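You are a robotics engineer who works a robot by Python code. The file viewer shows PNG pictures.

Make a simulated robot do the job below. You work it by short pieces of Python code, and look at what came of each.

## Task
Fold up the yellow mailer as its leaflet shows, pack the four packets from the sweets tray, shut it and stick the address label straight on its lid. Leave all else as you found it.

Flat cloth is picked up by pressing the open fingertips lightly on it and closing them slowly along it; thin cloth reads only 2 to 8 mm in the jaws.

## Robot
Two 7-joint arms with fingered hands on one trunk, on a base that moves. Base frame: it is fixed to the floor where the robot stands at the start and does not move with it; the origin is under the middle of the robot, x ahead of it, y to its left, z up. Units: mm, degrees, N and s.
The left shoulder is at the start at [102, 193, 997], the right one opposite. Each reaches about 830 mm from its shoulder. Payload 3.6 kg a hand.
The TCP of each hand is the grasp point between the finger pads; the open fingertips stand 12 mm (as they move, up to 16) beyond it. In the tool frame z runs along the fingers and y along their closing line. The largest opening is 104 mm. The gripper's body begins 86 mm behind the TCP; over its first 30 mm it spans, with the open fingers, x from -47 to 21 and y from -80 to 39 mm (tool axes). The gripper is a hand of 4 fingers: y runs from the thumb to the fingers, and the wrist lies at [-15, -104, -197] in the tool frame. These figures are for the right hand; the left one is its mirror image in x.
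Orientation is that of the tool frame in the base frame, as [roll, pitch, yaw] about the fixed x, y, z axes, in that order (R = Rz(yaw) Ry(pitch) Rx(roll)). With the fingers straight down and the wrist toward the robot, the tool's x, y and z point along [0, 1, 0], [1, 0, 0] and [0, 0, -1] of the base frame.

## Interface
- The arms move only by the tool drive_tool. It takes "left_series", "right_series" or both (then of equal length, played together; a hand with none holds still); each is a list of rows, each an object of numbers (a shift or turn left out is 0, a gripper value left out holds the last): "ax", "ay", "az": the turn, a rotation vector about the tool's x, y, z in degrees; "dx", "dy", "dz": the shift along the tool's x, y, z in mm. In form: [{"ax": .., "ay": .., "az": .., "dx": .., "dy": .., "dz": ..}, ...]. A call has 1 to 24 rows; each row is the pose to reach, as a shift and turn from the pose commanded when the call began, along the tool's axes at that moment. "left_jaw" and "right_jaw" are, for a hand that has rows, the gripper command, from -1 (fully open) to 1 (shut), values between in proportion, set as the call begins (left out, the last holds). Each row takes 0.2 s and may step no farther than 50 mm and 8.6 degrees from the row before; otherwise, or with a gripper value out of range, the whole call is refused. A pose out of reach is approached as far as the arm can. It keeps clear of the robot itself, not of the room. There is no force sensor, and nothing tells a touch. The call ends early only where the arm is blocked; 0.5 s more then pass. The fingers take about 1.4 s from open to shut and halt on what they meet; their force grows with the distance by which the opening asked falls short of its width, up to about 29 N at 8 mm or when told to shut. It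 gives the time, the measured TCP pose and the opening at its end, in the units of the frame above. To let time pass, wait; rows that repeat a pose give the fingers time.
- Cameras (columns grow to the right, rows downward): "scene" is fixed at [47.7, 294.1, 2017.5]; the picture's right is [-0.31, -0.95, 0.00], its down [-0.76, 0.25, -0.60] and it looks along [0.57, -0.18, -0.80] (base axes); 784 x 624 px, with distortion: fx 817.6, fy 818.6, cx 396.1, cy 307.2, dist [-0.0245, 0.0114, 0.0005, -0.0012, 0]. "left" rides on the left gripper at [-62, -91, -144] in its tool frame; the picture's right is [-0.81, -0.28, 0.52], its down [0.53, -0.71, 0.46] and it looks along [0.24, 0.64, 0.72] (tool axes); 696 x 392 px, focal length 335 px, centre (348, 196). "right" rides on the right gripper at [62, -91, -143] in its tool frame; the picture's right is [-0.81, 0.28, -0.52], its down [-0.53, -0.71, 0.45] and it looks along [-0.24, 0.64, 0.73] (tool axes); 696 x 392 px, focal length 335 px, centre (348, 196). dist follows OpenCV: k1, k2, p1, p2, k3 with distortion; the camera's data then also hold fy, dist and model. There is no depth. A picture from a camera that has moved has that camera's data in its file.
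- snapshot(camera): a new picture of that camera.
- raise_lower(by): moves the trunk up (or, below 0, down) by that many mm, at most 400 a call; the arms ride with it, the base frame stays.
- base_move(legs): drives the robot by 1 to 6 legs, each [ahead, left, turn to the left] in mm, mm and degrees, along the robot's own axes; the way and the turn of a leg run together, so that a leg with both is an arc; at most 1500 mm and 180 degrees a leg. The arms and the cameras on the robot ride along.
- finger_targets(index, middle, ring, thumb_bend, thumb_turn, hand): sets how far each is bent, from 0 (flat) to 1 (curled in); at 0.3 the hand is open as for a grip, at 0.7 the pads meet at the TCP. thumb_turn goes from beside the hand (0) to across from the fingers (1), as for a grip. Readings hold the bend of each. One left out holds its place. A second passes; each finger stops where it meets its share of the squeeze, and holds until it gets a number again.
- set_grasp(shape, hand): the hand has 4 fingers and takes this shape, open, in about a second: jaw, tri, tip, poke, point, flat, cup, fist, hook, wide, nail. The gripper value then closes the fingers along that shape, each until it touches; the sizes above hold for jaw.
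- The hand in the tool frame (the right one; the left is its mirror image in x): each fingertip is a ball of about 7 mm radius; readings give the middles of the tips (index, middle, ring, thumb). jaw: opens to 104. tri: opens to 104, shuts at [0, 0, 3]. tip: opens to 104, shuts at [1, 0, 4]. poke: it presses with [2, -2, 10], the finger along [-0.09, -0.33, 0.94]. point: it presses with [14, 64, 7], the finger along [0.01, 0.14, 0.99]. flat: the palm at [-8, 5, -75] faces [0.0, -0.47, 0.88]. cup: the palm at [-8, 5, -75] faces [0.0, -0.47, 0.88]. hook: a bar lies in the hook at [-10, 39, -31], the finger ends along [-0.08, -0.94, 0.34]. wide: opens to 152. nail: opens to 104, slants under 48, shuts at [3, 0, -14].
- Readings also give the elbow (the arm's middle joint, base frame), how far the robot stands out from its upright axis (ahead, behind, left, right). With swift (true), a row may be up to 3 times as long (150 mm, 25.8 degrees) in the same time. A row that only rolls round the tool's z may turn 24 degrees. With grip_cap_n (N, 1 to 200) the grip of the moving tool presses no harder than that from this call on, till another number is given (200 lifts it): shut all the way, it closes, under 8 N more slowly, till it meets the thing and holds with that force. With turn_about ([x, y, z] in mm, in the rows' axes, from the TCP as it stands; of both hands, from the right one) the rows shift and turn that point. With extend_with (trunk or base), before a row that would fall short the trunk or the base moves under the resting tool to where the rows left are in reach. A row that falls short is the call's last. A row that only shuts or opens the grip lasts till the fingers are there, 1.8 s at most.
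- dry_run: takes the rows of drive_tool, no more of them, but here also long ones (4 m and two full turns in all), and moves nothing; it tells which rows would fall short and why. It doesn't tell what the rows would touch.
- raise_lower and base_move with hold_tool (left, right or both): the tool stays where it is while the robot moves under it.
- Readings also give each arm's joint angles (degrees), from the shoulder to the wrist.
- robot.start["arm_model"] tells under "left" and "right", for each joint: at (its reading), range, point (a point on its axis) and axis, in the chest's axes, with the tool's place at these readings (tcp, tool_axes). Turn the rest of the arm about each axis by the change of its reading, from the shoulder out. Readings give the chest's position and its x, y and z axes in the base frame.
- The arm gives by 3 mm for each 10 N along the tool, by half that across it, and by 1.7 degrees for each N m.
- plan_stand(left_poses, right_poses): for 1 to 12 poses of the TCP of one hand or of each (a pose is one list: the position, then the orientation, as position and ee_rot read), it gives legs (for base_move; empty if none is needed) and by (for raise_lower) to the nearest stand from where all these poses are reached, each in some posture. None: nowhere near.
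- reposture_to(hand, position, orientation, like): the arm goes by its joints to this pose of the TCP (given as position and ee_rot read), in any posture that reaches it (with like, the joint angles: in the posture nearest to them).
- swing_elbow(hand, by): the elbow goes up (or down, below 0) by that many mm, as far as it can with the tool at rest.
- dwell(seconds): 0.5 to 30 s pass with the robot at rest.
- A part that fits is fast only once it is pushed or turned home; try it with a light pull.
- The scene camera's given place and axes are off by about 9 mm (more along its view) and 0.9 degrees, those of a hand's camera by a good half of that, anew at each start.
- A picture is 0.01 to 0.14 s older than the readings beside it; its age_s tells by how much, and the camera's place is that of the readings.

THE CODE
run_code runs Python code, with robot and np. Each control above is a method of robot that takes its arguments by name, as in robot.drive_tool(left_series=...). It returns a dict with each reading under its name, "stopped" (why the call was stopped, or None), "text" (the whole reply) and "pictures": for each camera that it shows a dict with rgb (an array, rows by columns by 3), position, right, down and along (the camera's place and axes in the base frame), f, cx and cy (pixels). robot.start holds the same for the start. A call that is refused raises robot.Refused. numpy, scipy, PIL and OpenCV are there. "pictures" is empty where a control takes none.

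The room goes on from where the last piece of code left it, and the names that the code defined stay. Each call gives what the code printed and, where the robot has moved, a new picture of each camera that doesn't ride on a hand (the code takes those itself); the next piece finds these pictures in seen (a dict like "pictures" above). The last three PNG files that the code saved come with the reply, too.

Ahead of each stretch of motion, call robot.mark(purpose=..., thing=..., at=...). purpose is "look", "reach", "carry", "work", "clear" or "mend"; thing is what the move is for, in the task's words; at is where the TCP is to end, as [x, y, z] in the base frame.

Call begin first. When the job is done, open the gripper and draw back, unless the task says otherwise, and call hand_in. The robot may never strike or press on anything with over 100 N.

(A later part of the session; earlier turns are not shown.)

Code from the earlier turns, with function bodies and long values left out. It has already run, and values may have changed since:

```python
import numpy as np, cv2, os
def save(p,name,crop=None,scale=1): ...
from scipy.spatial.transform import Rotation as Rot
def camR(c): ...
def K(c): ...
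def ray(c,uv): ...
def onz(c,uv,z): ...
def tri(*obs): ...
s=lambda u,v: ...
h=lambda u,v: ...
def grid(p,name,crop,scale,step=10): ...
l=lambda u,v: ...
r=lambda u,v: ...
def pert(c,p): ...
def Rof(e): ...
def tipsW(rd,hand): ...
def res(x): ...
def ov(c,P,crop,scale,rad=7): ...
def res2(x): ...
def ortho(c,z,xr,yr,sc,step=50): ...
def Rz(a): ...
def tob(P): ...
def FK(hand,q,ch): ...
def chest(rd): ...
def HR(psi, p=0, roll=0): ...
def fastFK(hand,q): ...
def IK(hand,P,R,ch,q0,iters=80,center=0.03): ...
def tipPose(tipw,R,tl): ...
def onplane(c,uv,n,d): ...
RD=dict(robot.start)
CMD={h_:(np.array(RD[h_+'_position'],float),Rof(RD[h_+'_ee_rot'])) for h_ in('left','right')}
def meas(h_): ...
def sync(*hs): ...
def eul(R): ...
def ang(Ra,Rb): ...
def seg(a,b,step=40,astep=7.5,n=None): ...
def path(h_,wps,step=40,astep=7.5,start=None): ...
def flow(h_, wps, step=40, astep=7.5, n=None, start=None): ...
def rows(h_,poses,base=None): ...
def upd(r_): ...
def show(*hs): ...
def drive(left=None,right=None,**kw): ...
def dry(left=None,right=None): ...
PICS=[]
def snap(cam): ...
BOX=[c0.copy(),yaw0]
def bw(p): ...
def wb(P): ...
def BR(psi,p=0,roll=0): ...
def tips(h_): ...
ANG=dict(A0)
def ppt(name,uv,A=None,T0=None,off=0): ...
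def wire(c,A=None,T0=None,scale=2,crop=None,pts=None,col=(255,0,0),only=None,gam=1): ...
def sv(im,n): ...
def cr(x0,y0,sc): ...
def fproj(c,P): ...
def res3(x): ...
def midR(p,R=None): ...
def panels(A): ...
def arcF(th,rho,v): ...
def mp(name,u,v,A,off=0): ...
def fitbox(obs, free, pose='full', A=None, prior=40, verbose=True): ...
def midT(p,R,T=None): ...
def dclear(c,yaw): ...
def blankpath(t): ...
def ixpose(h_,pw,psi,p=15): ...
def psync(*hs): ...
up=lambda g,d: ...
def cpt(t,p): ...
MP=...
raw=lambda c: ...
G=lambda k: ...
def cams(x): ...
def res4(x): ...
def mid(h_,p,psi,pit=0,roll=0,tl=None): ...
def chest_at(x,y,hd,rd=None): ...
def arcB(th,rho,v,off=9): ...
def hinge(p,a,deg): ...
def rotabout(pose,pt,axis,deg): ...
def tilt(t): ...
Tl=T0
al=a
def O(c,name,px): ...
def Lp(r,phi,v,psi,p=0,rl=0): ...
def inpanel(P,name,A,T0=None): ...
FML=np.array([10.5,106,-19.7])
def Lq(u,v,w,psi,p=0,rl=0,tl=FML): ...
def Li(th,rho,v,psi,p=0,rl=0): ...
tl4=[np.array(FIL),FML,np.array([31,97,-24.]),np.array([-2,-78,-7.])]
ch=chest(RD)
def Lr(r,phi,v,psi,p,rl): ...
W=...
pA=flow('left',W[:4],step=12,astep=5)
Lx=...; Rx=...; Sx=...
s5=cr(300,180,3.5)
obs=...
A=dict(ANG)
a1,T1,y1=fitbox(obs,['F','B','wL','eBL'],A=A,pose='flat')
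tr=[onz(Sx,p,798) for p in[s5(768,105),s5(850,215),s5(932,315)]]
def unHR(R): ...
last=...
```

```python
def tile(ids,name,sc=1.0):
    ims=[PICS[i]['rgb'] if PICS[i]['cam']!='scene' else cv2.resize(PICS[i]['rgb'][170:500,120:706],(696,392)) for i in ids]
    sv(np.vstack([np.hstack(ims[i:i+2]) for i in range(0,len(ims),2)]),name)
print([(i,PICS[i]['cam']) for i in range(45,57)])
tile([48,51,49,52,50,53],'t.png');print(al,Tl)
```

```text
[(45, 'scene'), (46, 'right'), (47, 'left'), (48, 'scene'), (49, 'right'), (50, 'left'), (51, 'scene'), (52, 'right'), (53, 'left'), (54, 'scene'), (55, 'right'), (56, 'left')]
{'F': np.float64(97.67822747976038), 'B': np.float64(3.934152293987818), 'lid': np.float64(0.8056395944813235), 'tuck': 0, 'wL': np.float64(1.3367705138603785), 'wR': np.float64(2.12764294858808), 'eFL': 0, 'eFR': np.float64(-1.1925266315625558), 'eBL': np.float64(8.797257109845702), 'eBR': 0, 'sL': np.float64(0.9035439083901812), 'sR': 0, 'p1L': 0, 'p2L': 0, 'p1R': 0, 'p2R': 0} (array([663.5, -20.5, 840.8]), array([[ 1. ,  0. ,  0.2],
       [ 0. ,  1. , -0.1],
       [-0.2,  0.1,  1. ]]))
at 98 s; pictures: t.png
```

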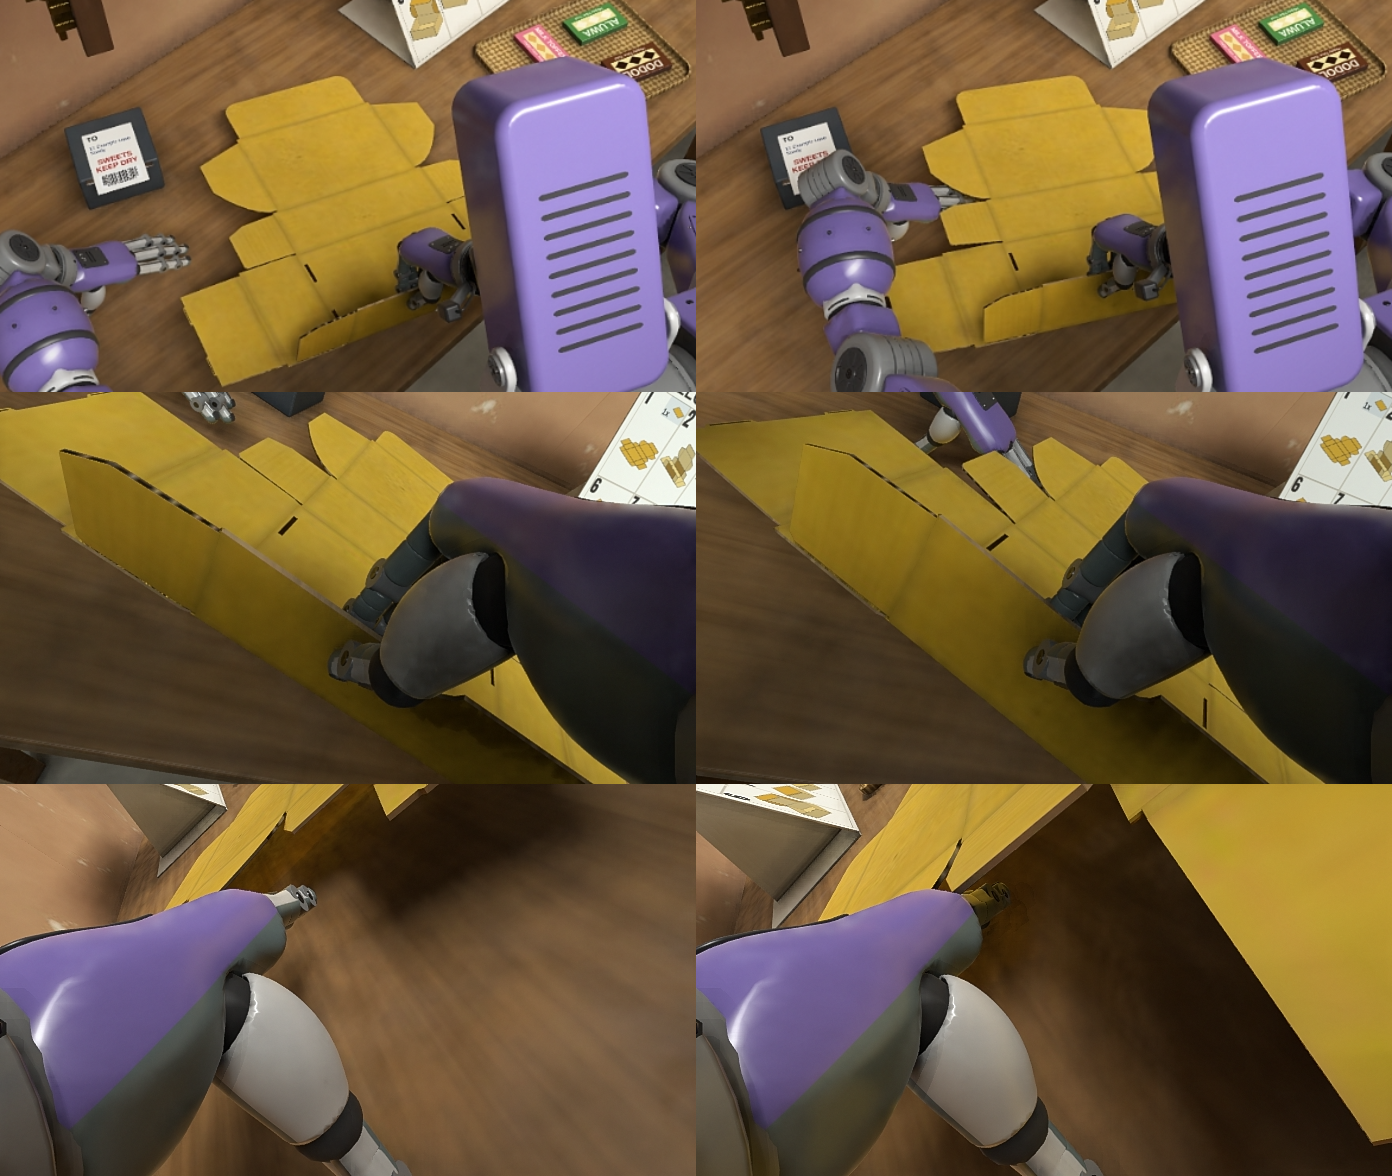

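```python
U=Rz(BOX[1])[:,0];V=Rz(BOX[1])[:,1]
def tiltR(tau,v=30,w=28,psi=4,p0=-3,k=.87):
    P=rotabout((bw([-84.5,v,w]),np.eye(3)),bw([82.3,0,-1]),V,tau)[0]
    R=Rot.from_rotvec(V*np.radians(tau*k)).as_matrix()@BR(psi,p0);return P,R
ch=chest(RD)
for v,psi in[(30,4),(0,4),(15,10)]:
    q=RD['right_joint angles'];print(v,psi)
    for tau in(0,15,30,45,60,70,80):
        g=tiltR(tau,v=v,psi=psi);q,e,pts=IK('right',g[0],g[1],ch,q);print(' ',tau,np.round(q),round(e,1),np.round(wb(g[0])),'wrist',np.round(wb(pts[5])),'elb',np.round(wb(pts[3])))
gL=Lq(135,100,-3,-88,-20,0)
q,e,pts=IK('left',gL[0],gL[1],ch,RD['left_joint angles']);print(np.round(q),e,np.round(wb(pts[5])),np.round(wb(pts[3])),'cam',np.round(wb(gL[0]+gL[1]@[-62,-91,-144])),np.round(wb(RD['left_elbow'])))
```

```text
30 4
  0 [ 111.   -1. -107.  118.   46. -100.  126.] 0.0 [-84.  30.  28.] wrist [-177.    9.  230.] elb [ -18. -226.  289.]
  15 [ 120.    5. -100.  114.   65.  -89.  116.] 0.0 [-71.  30.  70.] wrist [-116.    9.  288.] elb [  -7. -255.  336.]
  30 [122.   9. -95. 104.  82. -85. 101.] 0.0 [-48.  30. 108.] wrist [-42.   9. 330.] elb [  -4. -277.  354.]
  45 [122.   9. -91.  88.  97. -87.  84.] 0.0 [-15.  30. 137.] wrist [ 41.   8. 353.] elb [  -4. -277.  356.]
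  60 [121.   4. -89.  63. 108. -96.  66.] 0.0 [ 24.  30. 158.] wrist [127.   8. 355.] elb [  -8. -248.  350.]
  70 [ 119.   -6.  -87.   35.  109. -106.   51.] 0.0 [ 53.  30. 166.] wrist [184.   8. 345.] elb [ -22. -194.  342.]
  80 [ 119.  -17.  -79.    7.  102. -115.   36.] 28.1 [ 82.  30. 168.] wrist [211. -12. 337.] elb [ -47. -142.  345.]
0 4
  0 [ 112.    4. -108.  124.   45. -101.  127.] 0.0 [-84.   0.  28.] wrist [-177.  -21.  230.] elb [ -13. -252.  289.]
  15 [ 120.   10. -101.  120.   64.  -90.  117.] 0.0 [-71.  -0.  70.] wrist [-116.  -21.  288.] elb [  -3. -284.  336.]
  30 [123.  15. -95. 110.  82. -85. 101.] 0.0 [-48.  -0. 108.] wrist [-42. -22. 330.] elb [  -3. -307.  355.]
  45 [123.  15. -91.  93.  97. -87.  84.] 0.0 [-15.  -0. 137.] wrist [ 41. -22. 353.] elb [  -3. -308.  357.]
  60 [122.  10. -90.  70. 108. -95.  67.] 0.0 [ 24.   0. 158.] wrist [127. -22. 355.] elb [  -4. -280.  352.]
  70 [ 120.    1.  -89.   47.  112. -104.   54.] 0.0 [ 53.  -0. 166.] wrist [184. -22. 345.] elb [ -10. -236.  345.]
  80 [ 117.  -10.  -77.   18.  100. -115.   39.] 14.7 [ 82.  -0. 168.] wrist [222. -33. 333.] elb [ -29. -179.  336.]
15 10
  0 [ 110.    4. -106.  122.   42.  -99.  120.] 0.0 [-85.  15.  28.] wrist [-174.  -16.  230.] elb [ -14. -252.  280.]
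  15 [118.  10. -99. 119.  62. -88. 111.] 0.0 [-71.  15.  70.] wrist [-113.  -16.  288.] elb [  -4. -281.  327.]
  30 [121.  14. -93. 108.  80. -83.  95.] 0.0 [-48.  15. 108.] wrist [-39. -16. 329.] elb [  -3. -303.  346.]
  45 [121.  14. -89.  92.  96. -85.  78.] 0.0 [-15.  15. 137.] wrist [ 43. -16. 351.] elb [  -3. -302.  348.]
  60 [120.   8. -87.  68. 108. -93.  62.] 0.0 [ 24.  15. 158.] wrist [129. -16. 353.] elb [  -4. -273.  344.]
  70 [ 119.   -0.  -86.   44.  111. -103.   49.] 0.0 [ 53.  15. 166.] wrist [186. -16. 343.] elb [ -12. -227.  339.]
  80 [ 117.  -11.  -73.   16.   99. -114.   35.] 19.6 [ 82.  15. 168.] wrist [220. -30. 331.] elb [ -31. -173.  335.]
[100.  38. -73.  62.  91. -81. -75.] 2.831749151078193e-13 [135. 237. 236.] [-150.  282.  264.] cam [ 58. 240. 181.] [-190.  294.  208.]
at 98 s; pictures: none, as the robot has not moved
```

```python
psync('left')
gL=Lq(134,98,-5,-88,-20,0)
robot.mark(purpose='reach',thing='yellow mailer: hold the back wall down',at=list(gL[0]))
upd(robot.finger_targets(hand='left',thumb_turn=1.0))
pL=flow('left',[Lq(136,106,45,-87,-17,-5),Lq(134,98,14,-88,-20,0)],step=22)+seg(Lq(134,98,14,-88,-20,0),gL,n=3)
drive(left=pL);show('left');print(RD['left_fingertips'],[np.round(wb(t),1) for t in tips('left')])
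psync('right')
g0=tiltR(0,v=8,psi=4)
robot.mark(purpose='reach',thing='yellow mailer: front wall',at=list(g0[0]))
a=CMD['right'];print(wb(a[0]))
pR=flow('right',[(bw([-80,48,26]),BR(19,-3)),g0],step=15,astep=6)
if 'every row' in dry(right=pR):
    drive(right=pR,right_jaw=-0.3)
    show('right');Rx=snap('right');Lx=snap('left')
    sv(wire(Lx,ANG,pts=tips('left')),'l.png');sv(wire(Rx,ANG,pts=tips('right')),'r.png');print([np.round(wb(t),1) for t in tips('right')])
```

```text
left pos [835.2  98.1 800.4] dev [1.2 0.6 5.7] rotdev [-2.2  0.5 -0.3] w 161.1 q [ 87.  31. -41.  62.  70. -95. -79.] elbow [600. 246. 992.]
[[-11.5, 96.6, -24.3], [10.3, 107.7, -20.4], [32.6, 97.3, -23.6], [-2.0, -78.0, -7.0]] [array([112.1, 105.2,  11.9]), array([134.2,  96.4,   5. ]), array([156.2, 106. ,  11.3]), array([116.4, 276.9,  48.9])]
[-78.8  52.3  14.8]
every row is in reach
right fingertips at the last pose, as now bent (base frame): [[624.0, -21.0, 804.0], [620.0, -38.0, 803.0], [615.0, -53.0, 807.0], [521.0, 6.0, 806.0]]
right pos [571.9 -11.4 808. ] dev [-0.5 -0.9 -2. ] rotdev [ 0.3 -2.3 -0.5] w 66.8 q [  90.    7.  -94.  123.   25. -115.  109.] elbow [ 502. -282.  966.]
[array([-44.6,  15.6,  22.3]), array([-42.6,  -2.4,  21.4]), array([-41.4, -18.3,  25.6]), array([-125.2,    4.8,   23.9])]
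at 103 s; pictures: scene, l.png, r.png
```

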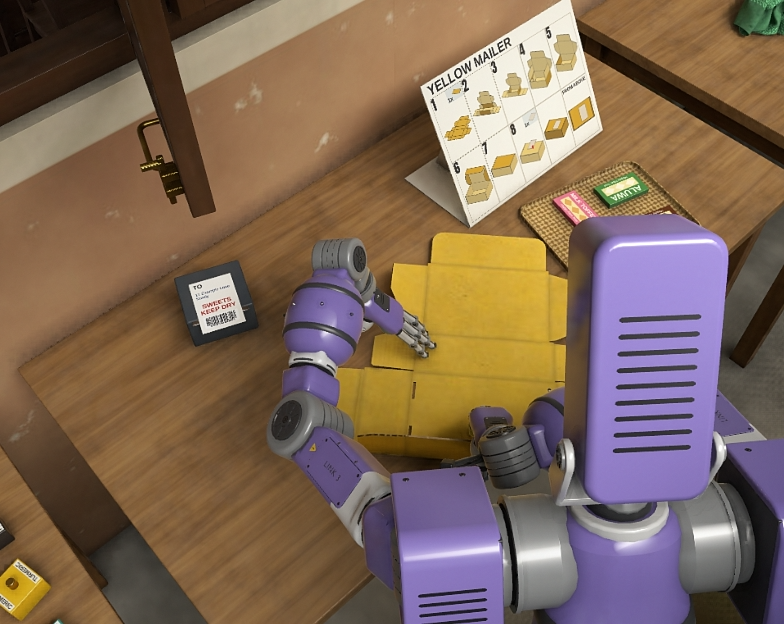

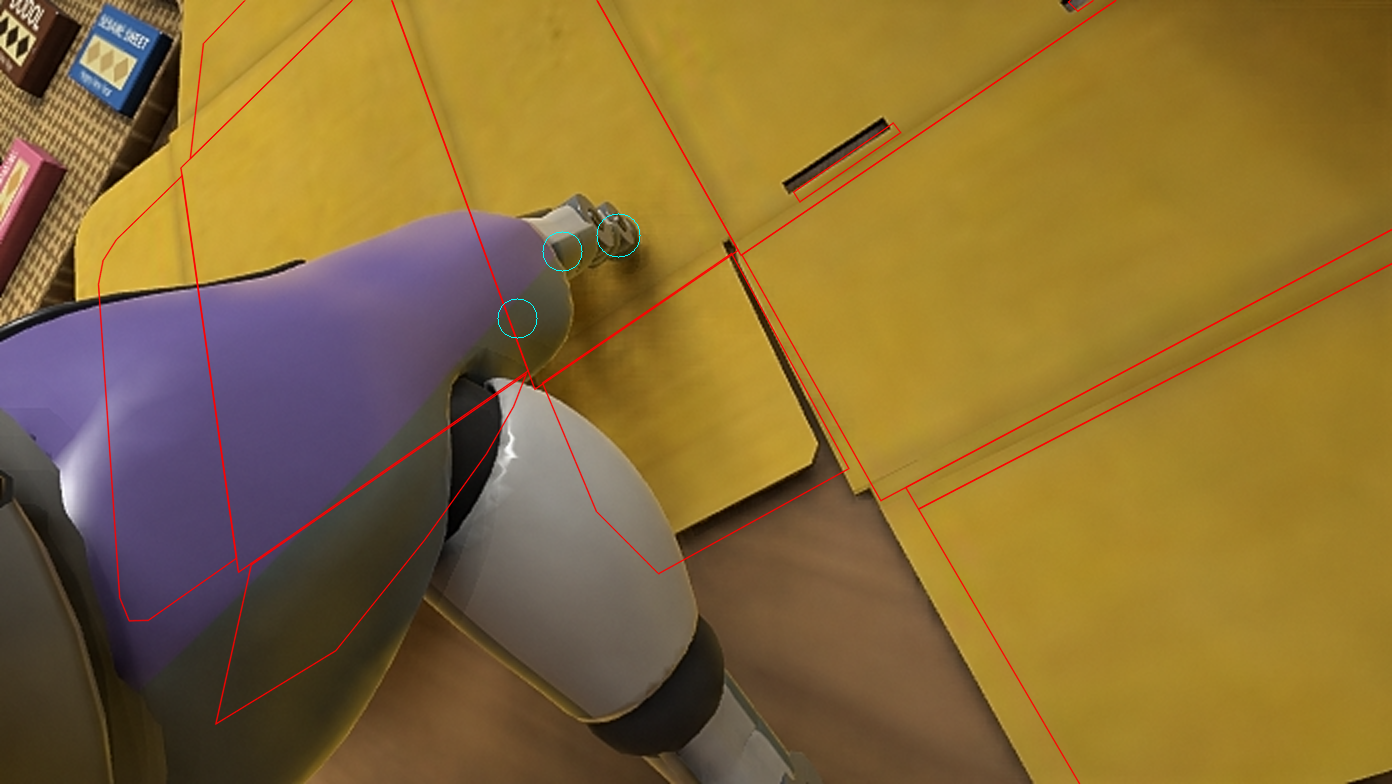

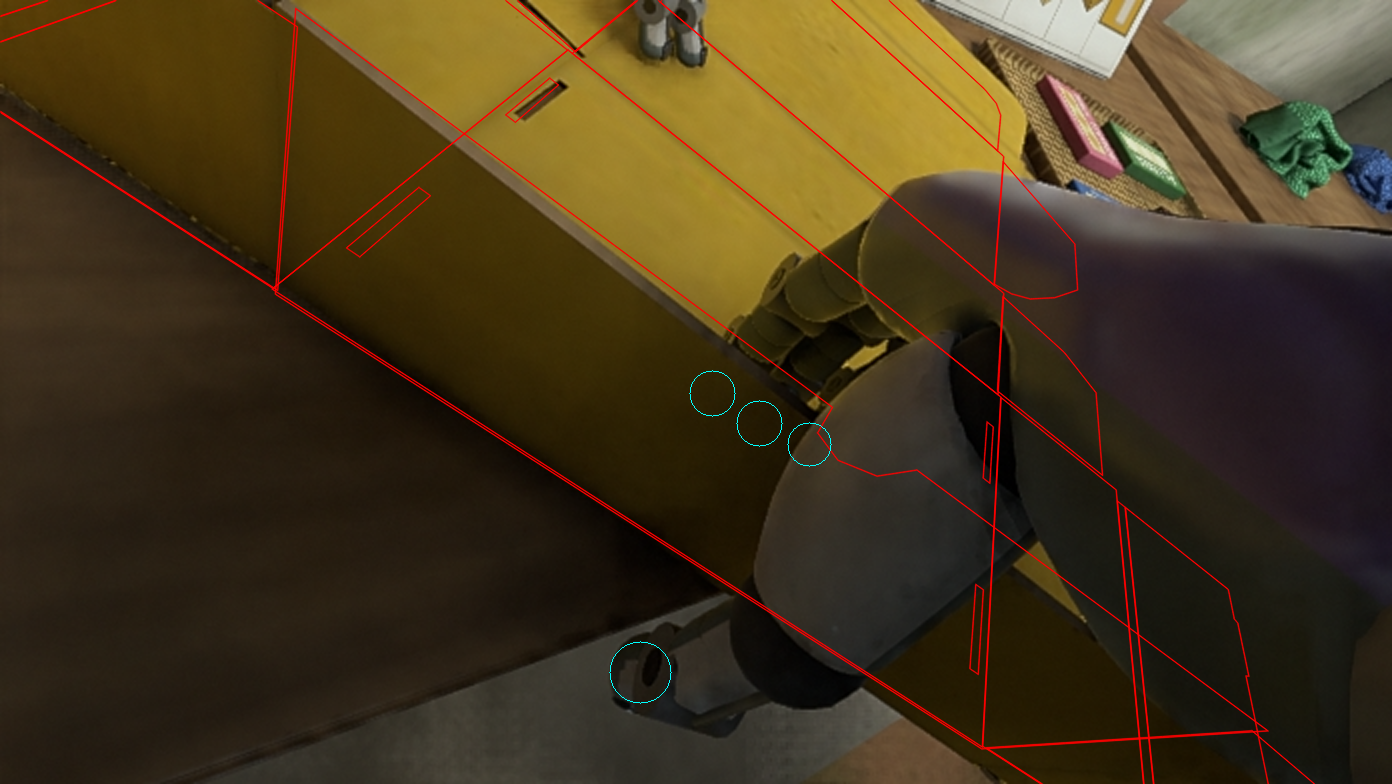

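```python
Sx=snap('scene')
obs=[O(Lx,'slotLB',h(836,156)),O(Lx,'cLB',h(728,242)),O(Lx,'sideLB',h(855,494)),O(Rx,'slotLB',h(540,101)),O(Rx,'cLB',h(584,55)),O(Rx,'frontL',h(290,8)),
(Sx,)+MP['lidLtop']+((429.5,263.5),),(Sx,)+MP['lidRtop']+((549.5,271),),(Sx,)+MP['slotLB']+((415,388.5),)]
A=dict(ANG);A.update(F=87)
a1,T1,y1=fitbox(obs,['F'],A=A,pose='flat')
BOX[0]=np.r_[T1[0][:2],782.];BOX[1]=y1;U=Rz(BOX[1])[:,0];V=Rz(BOX[1])[:,1]
sv(wire(Sx,a1,scale=3.5,crop=(300,180,640,480),pts=tips('left')),'s.png');sv(wire(Rx,a1,pts=tips('right')),'r.png')
print(wb(meas('right')[0]),[np.round(wb(t),1) for t in tips('right')],[np.round(wb(t),1) for t in tips('left')],unHR(meas('right')[1]))
```

```text
pos [645.  -49.6 782.2] roll,pitch [ 0.  -0.1] yaw -23.41 {'F': (88.7, 0.5)}
res [0.9 1.1 0.8 1.8 1.2 0.6 2.  2.8 0.7]
[-82.2   6.   26. ] [array([-42.6,  16.1,  22.3]), array([-39.9,  -1.8,  21.4]), array([-38.1, -17.7,  25.6]), array([-122.7,    2.3,   23.9])] [array([110.5, 106.2,  10. ]), array([132.5,  94.9,   5.4]), array([155. , 109.6,   8.6]), array([109.2, 278. ,  47. ])] (np.float64(-17.8), np.float64(-0.9), np.float64(1.0))
at 103 s; pictures: s.png, r.png
```

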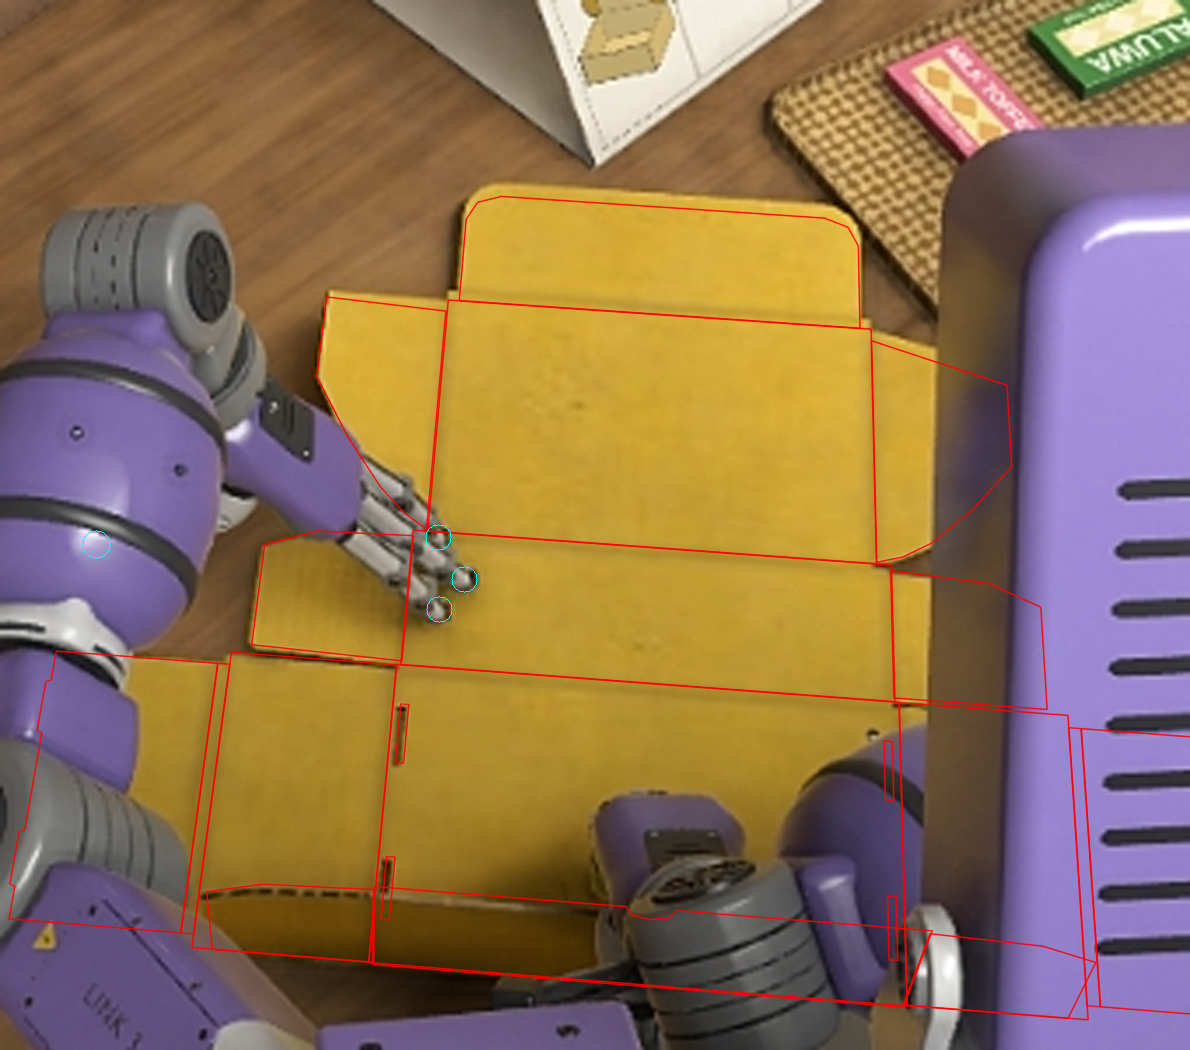

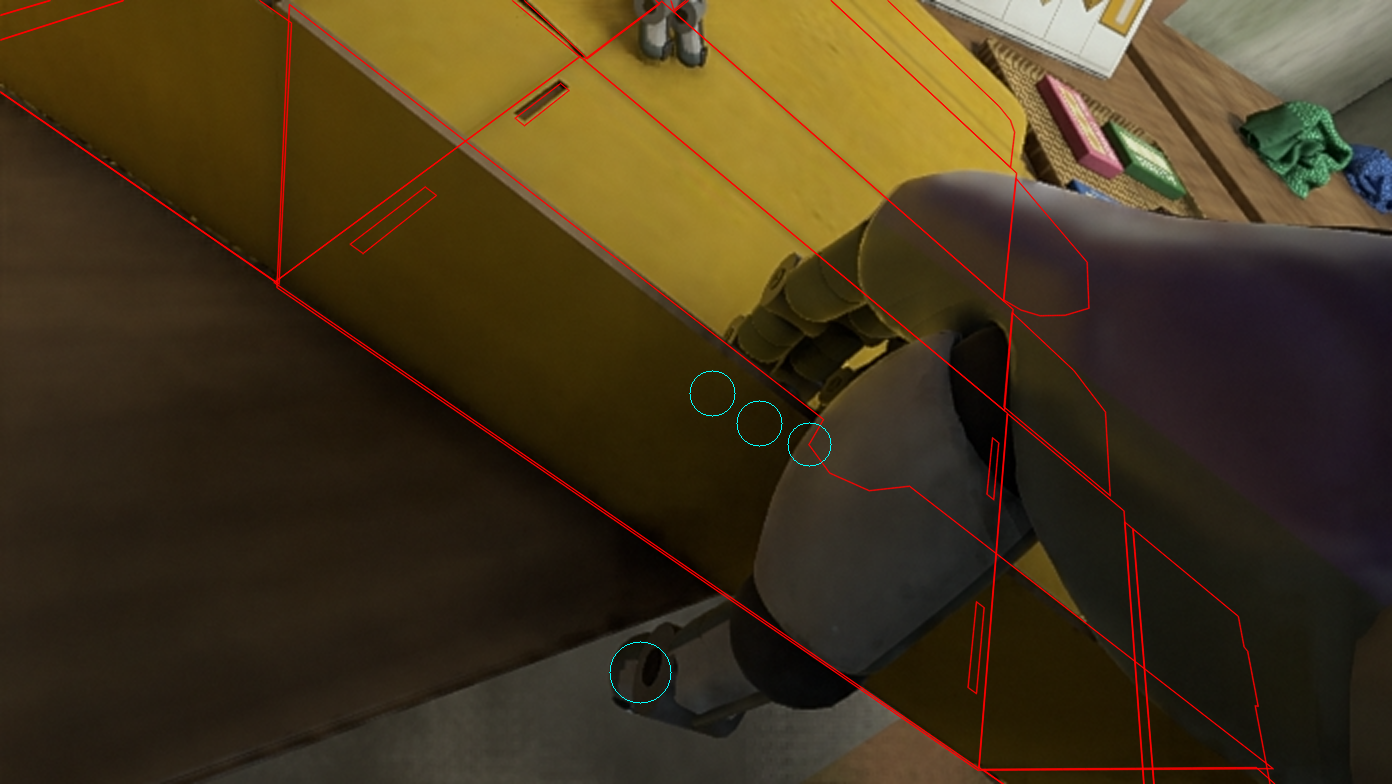

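```python
psync('right')
tR=lambda tau:tiltR(tau,v=6,w=26,psi=6,p0=-3,k=.86)
robot.mark(purpose='work',thing='yellow mailer: fold the back crease',at=list(tR(45)[0]))
drive(right=[tR(0)],right_jaw=1.0)
print(RD['right_gripper_width'])
if RD['right_gripper_width']>4: drive(right=[tR(0)]);print(RD['right_gripper_width'])
pR=[tR(t) for t in np.linspace(0,45,11)[1:]]
if 'every row' in dry(right=pR):
    drive(right=pR);show()
    Sx=snap('scene');Rx=snap('right');Lx=snap('left')
    def Ttilt(tau):
        Q=Rot.from_rotvec(V*np.radians(tau)).as_matrix();c=bw([82.2,0,0]);return (c+Q@(BOX[0]-c),Q@Rz(BOX[1]))
    A=dict(ANG);A.update(B=45,F=88)
    sv(wire(Sx,A,Ttilt(45),scale=3.5,crop=(300,180,640,480),pts=tips('left')),'s.png');sv(wire(Lx,A,Ttilt(45),pts=tips('left')),'l.png');sv(wire(Rx,A,Ttilt(45)),'r.png')
```

```text
52.7
32.8
every row is in reach
right fingertips at the last pose, as now bent (base frame): [[644.0, -35.0, 905.0], [638.0, -51.0, 904.0], [635.0, -68.0, 905.0], [608.0, -31.0, 934.0]]
left pos [833.1  95.1 797.9] dev [-0.9 -2.4  3.2] rotdev [-1.7  0.4 -0.2] w 161.1 q [ 86.  31. -42.  62.  69. -95. -79.] elbow [598. 243. 994.]
right pos [625.3 -37.2 920.6] dev [-6.9  0.3  2.6] rotdev [-0.  -2.1 -0.6] w 0.0 q [109.  14. -75.  99.  83. -99.  88.] elbow [ 531. -332. 1076.]
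at 107 s; pictures: scene, s.png, l.png, r.png
```

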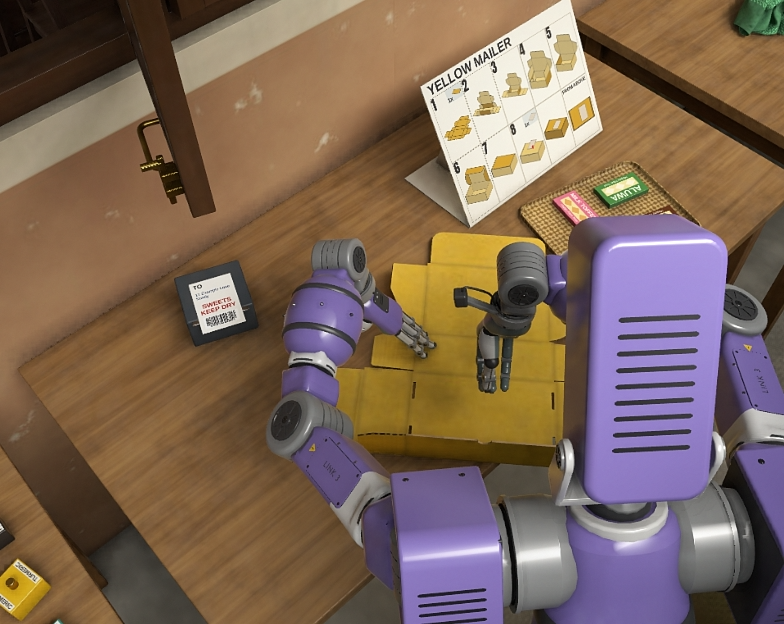

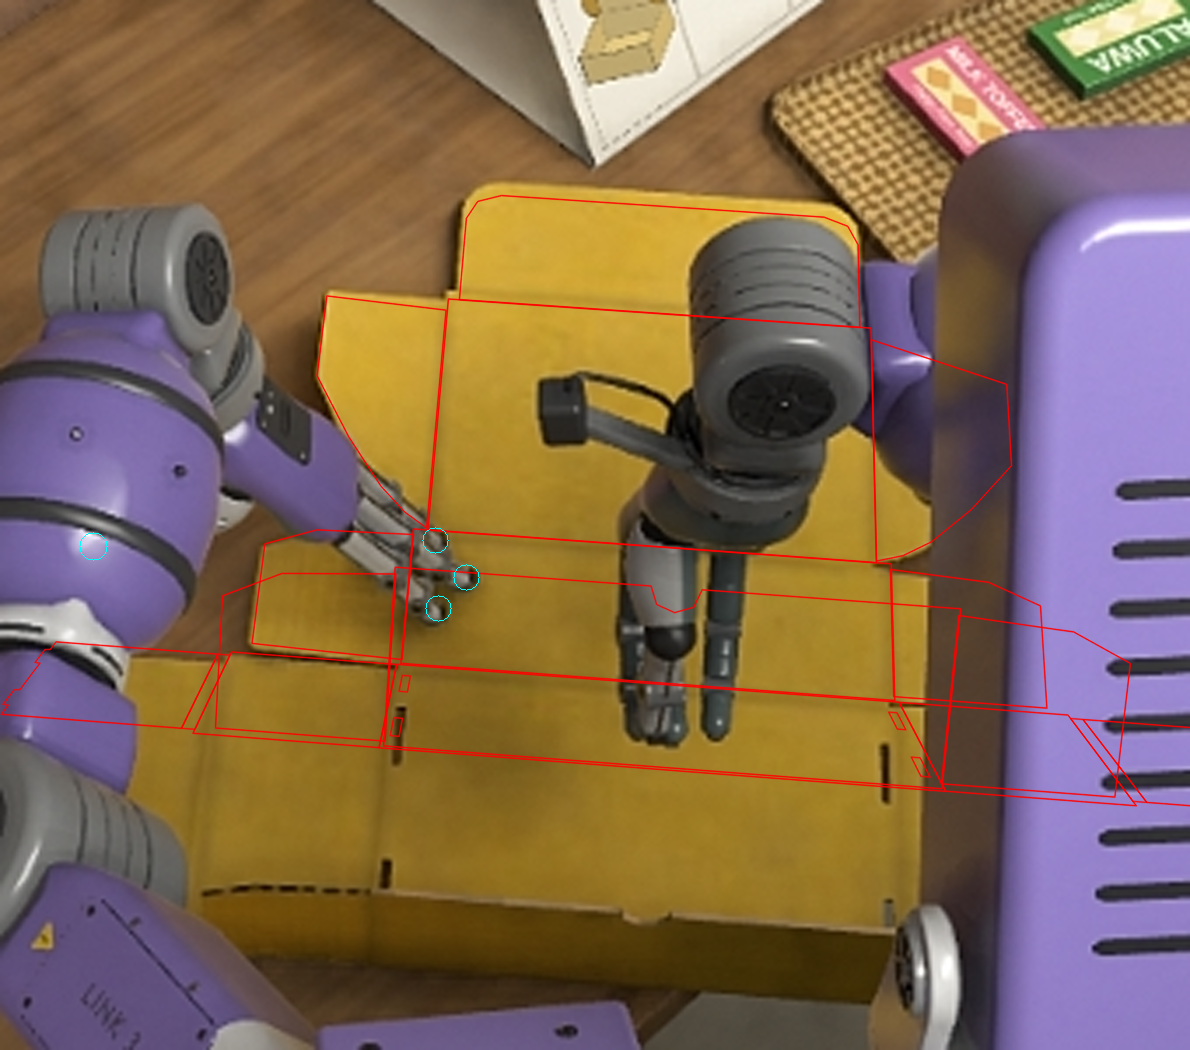

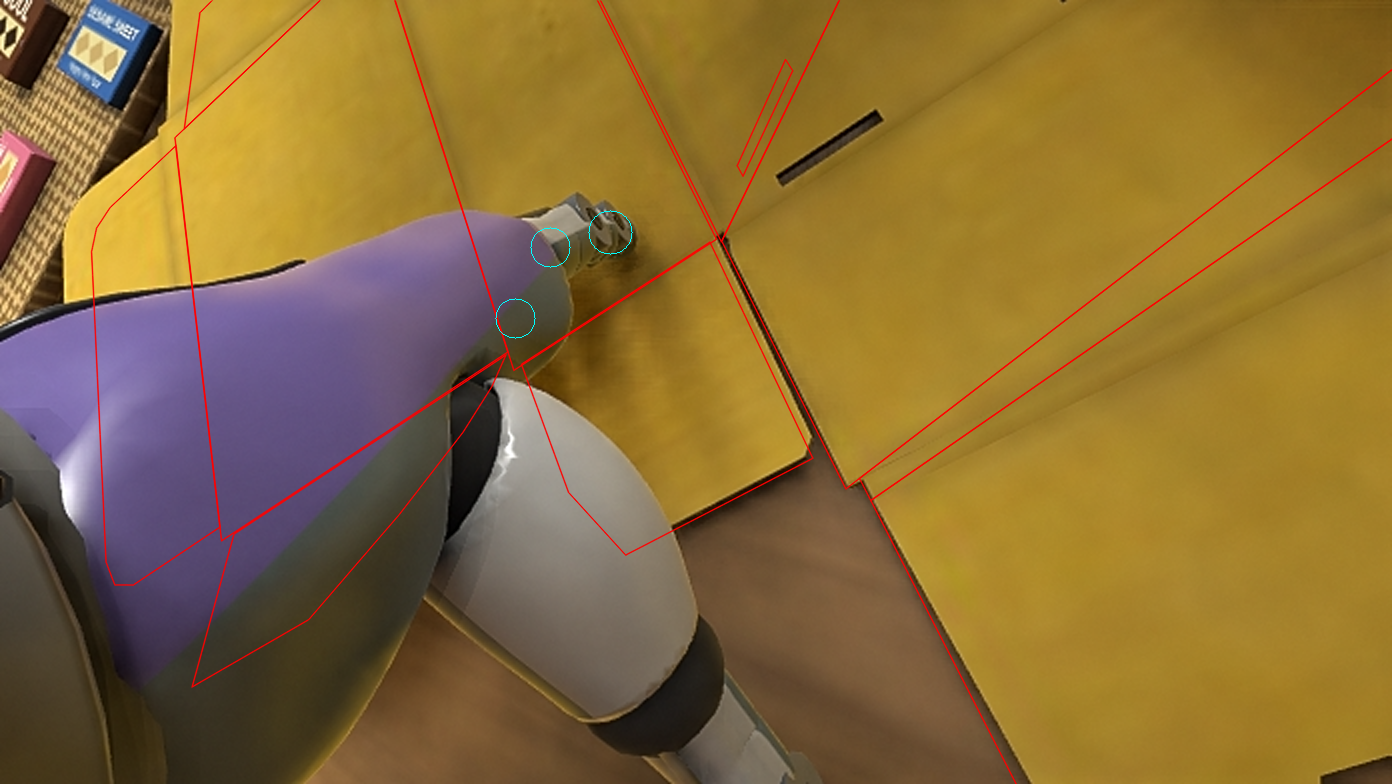

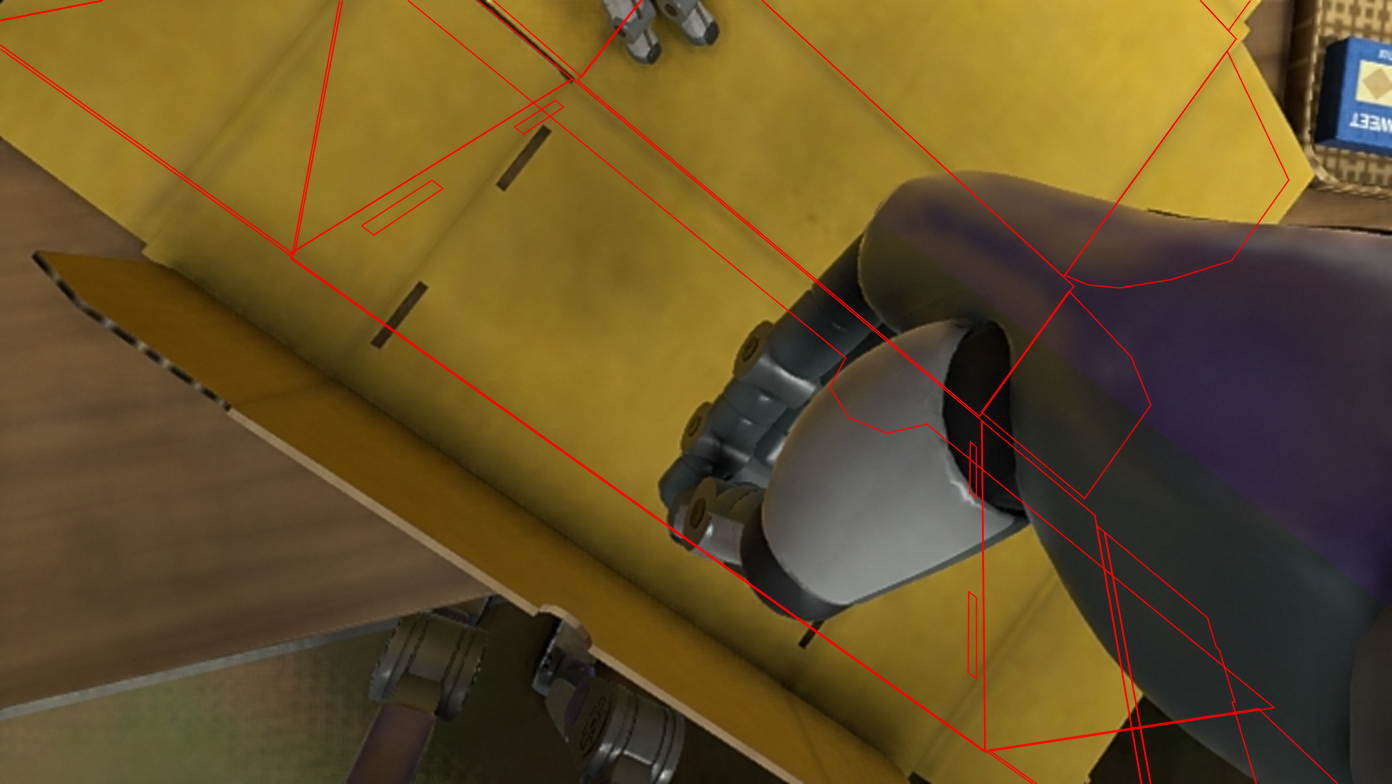

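```python
def grip(h_,val,**kw):
    r_=upd(robot.drive_tool(**{h_+'_series':[{'dx':0.}],h_+'_jaw':val},**kw));print('grip',h_,RD[h_+'_gripper_width'],'t',RD['time']);return r_
def jawv(w): return 1-2*w/104.
sync('right')
tR=lambda tau:tiltR(tau,v=4,w=32,psi=7,p0=-5,k=.83)
robot.mark(purpose='mend',thing='yellow mailer: front wall',at=list(tR(0)[0]))
pR=flow('right',[(bw([-62,4,122]),BR(7,-22)),(bw([-82,4,92]),BR(7,-10)),tR(0)],step=20,astep=6)
if 'every row' in dry(right=pR):
    drive(right=pR,left=[up(CMD['left'],-2)],right_jaw=jawv(44));show('right');print([np.round(wb(t),1) for t in tips('right')])
    robot.mark(purpose='work',thing='yellow mailer: fold the back crease',at=list(tR(45)[0]))
    grip('right',1.0);print([np.round(wb(t),1) for t in tips('right')])
    Rx=snap('right');sv(wire(Rx,ANG,pts=tips('right')),'r.png')
```

```text
every row is in reach
right fingertips at the last pose, as now bent (base frame): [[579.0, -8.0, 811.0], [570.0, -20.0, 812.0], [568.0, -41.0, 814.0], [571.0, -11.0, 814.0]]
right pos [573.  -13.3 812.7] dev [ 4.  -1.  -1.3] rotdev [-0.1 -0.2  0.2] w 43.2 q [ 110.    5. -105.  122.   45. -101.  122.] elbow [ 542. -282. 1063.]
[array([-53.3,  14.3,  24.2]), array([-51.2,  -3.1,  24.3]), array([-47.9, -19. ,  28.2]), array([-110.7,    0.3,   31. ])]
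grip right 0.4 t 111.7
[array([-75.1,  11.3,  25.3]), array([-75. ,  -5.1,  28.2]), array([-74.6, -21.3,  28.9]), array([-87. ,   4.8,  28. ])]
at 112 s; pictures: scene, r.png
```

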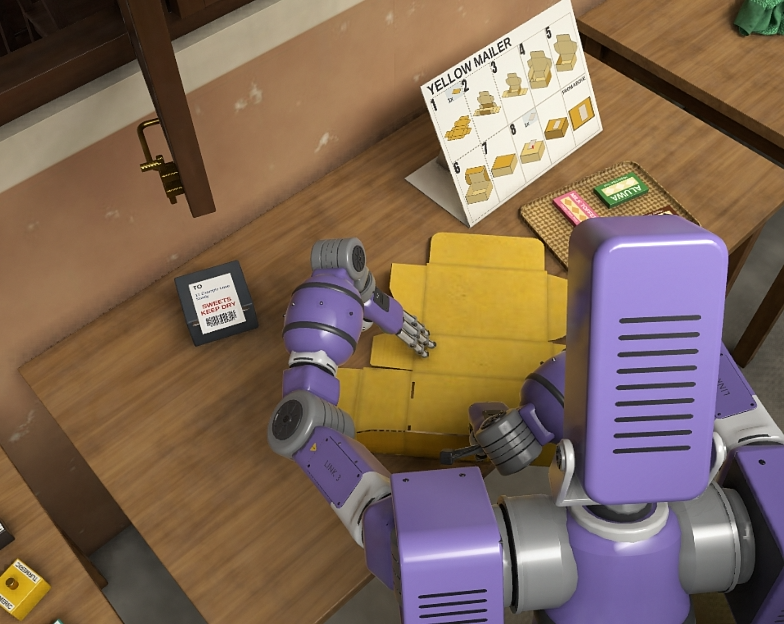

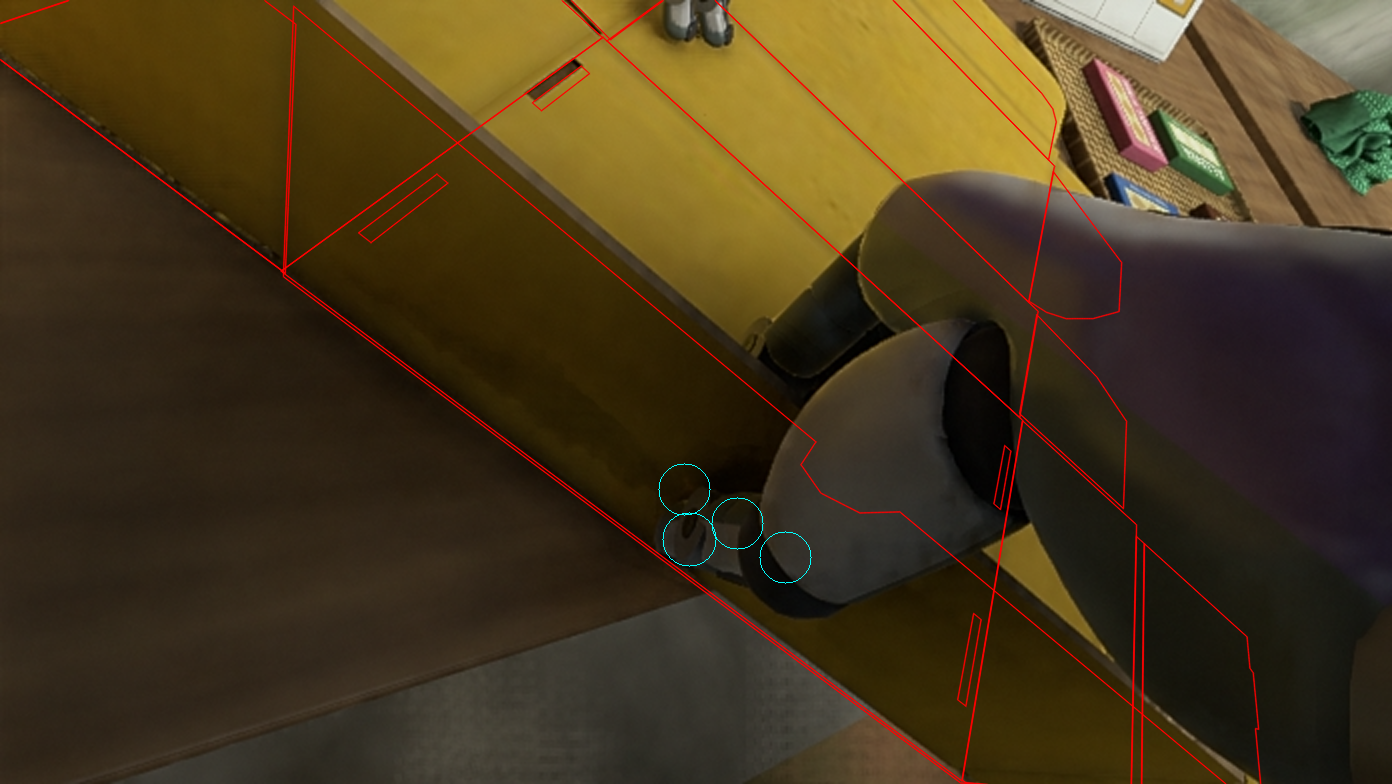

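```python
psync('right');print(wb(CMD['right'][0]))
def tR(tau,k=.83,v=4,w=30.7,u=-82.5):
    P=rotabout((bw([u,v,w]),np.eye(3)),bw([82.3,0,-1]),V,tau)[0]
    return P,Rot.from_rotvec(V*np.radians(tau*k)).as_matrix()@BR(7,-5)
pR=[tR(t) for t in np.linspace(0,45,11)[1:]]
if 'every row' in dry(right=pR):
    drive(right=pR);show()
    Sx=snap('scene');Rx=snap('right');Lx=snap('left')
    A=dict(ANG);A.update(B=45,F=88)
    sv(wire(Sx,A,Ttilt(45),scale=3.5,crop=(300,180,640,480),pts=tips('left')),'s.png');sv(wire(Lx,A,Ttilt(45),pts=tips('left')),'l.png');sv(wire(Rx,A,Ttilt(45)),'r.png')
```

```text
[-80.4   4.7  30.3]
every row is in reach
right fingertips at the last pose, as now bent (base frame): [[639.0, -35.0, 915.0], [634.0, -50.0, 917.0], [628.0, -66.0, 918.0], [629.0, -38.0, 925.0]]
left pos [835.7  92.2 797.4] dev [ 1.7 -5.3  4.7] rotdev [-2.6  0.6 -0.3] w 160.4 q [ 87.  30. -41.  61.  70. -95. -79.] elbow [599. 244. 994.]
right pos [632.7 -38.6 922.2] dev [-3.   2.6  2.3] rotdev [ 0.4 -0.1  0.3] w 0.4 q [113.  14. -80.  94.  89. -95.  83.] elbow [ 533. -334. 1099.]
at 114 s; pictures: scene, s.png, l.png, r.png
```

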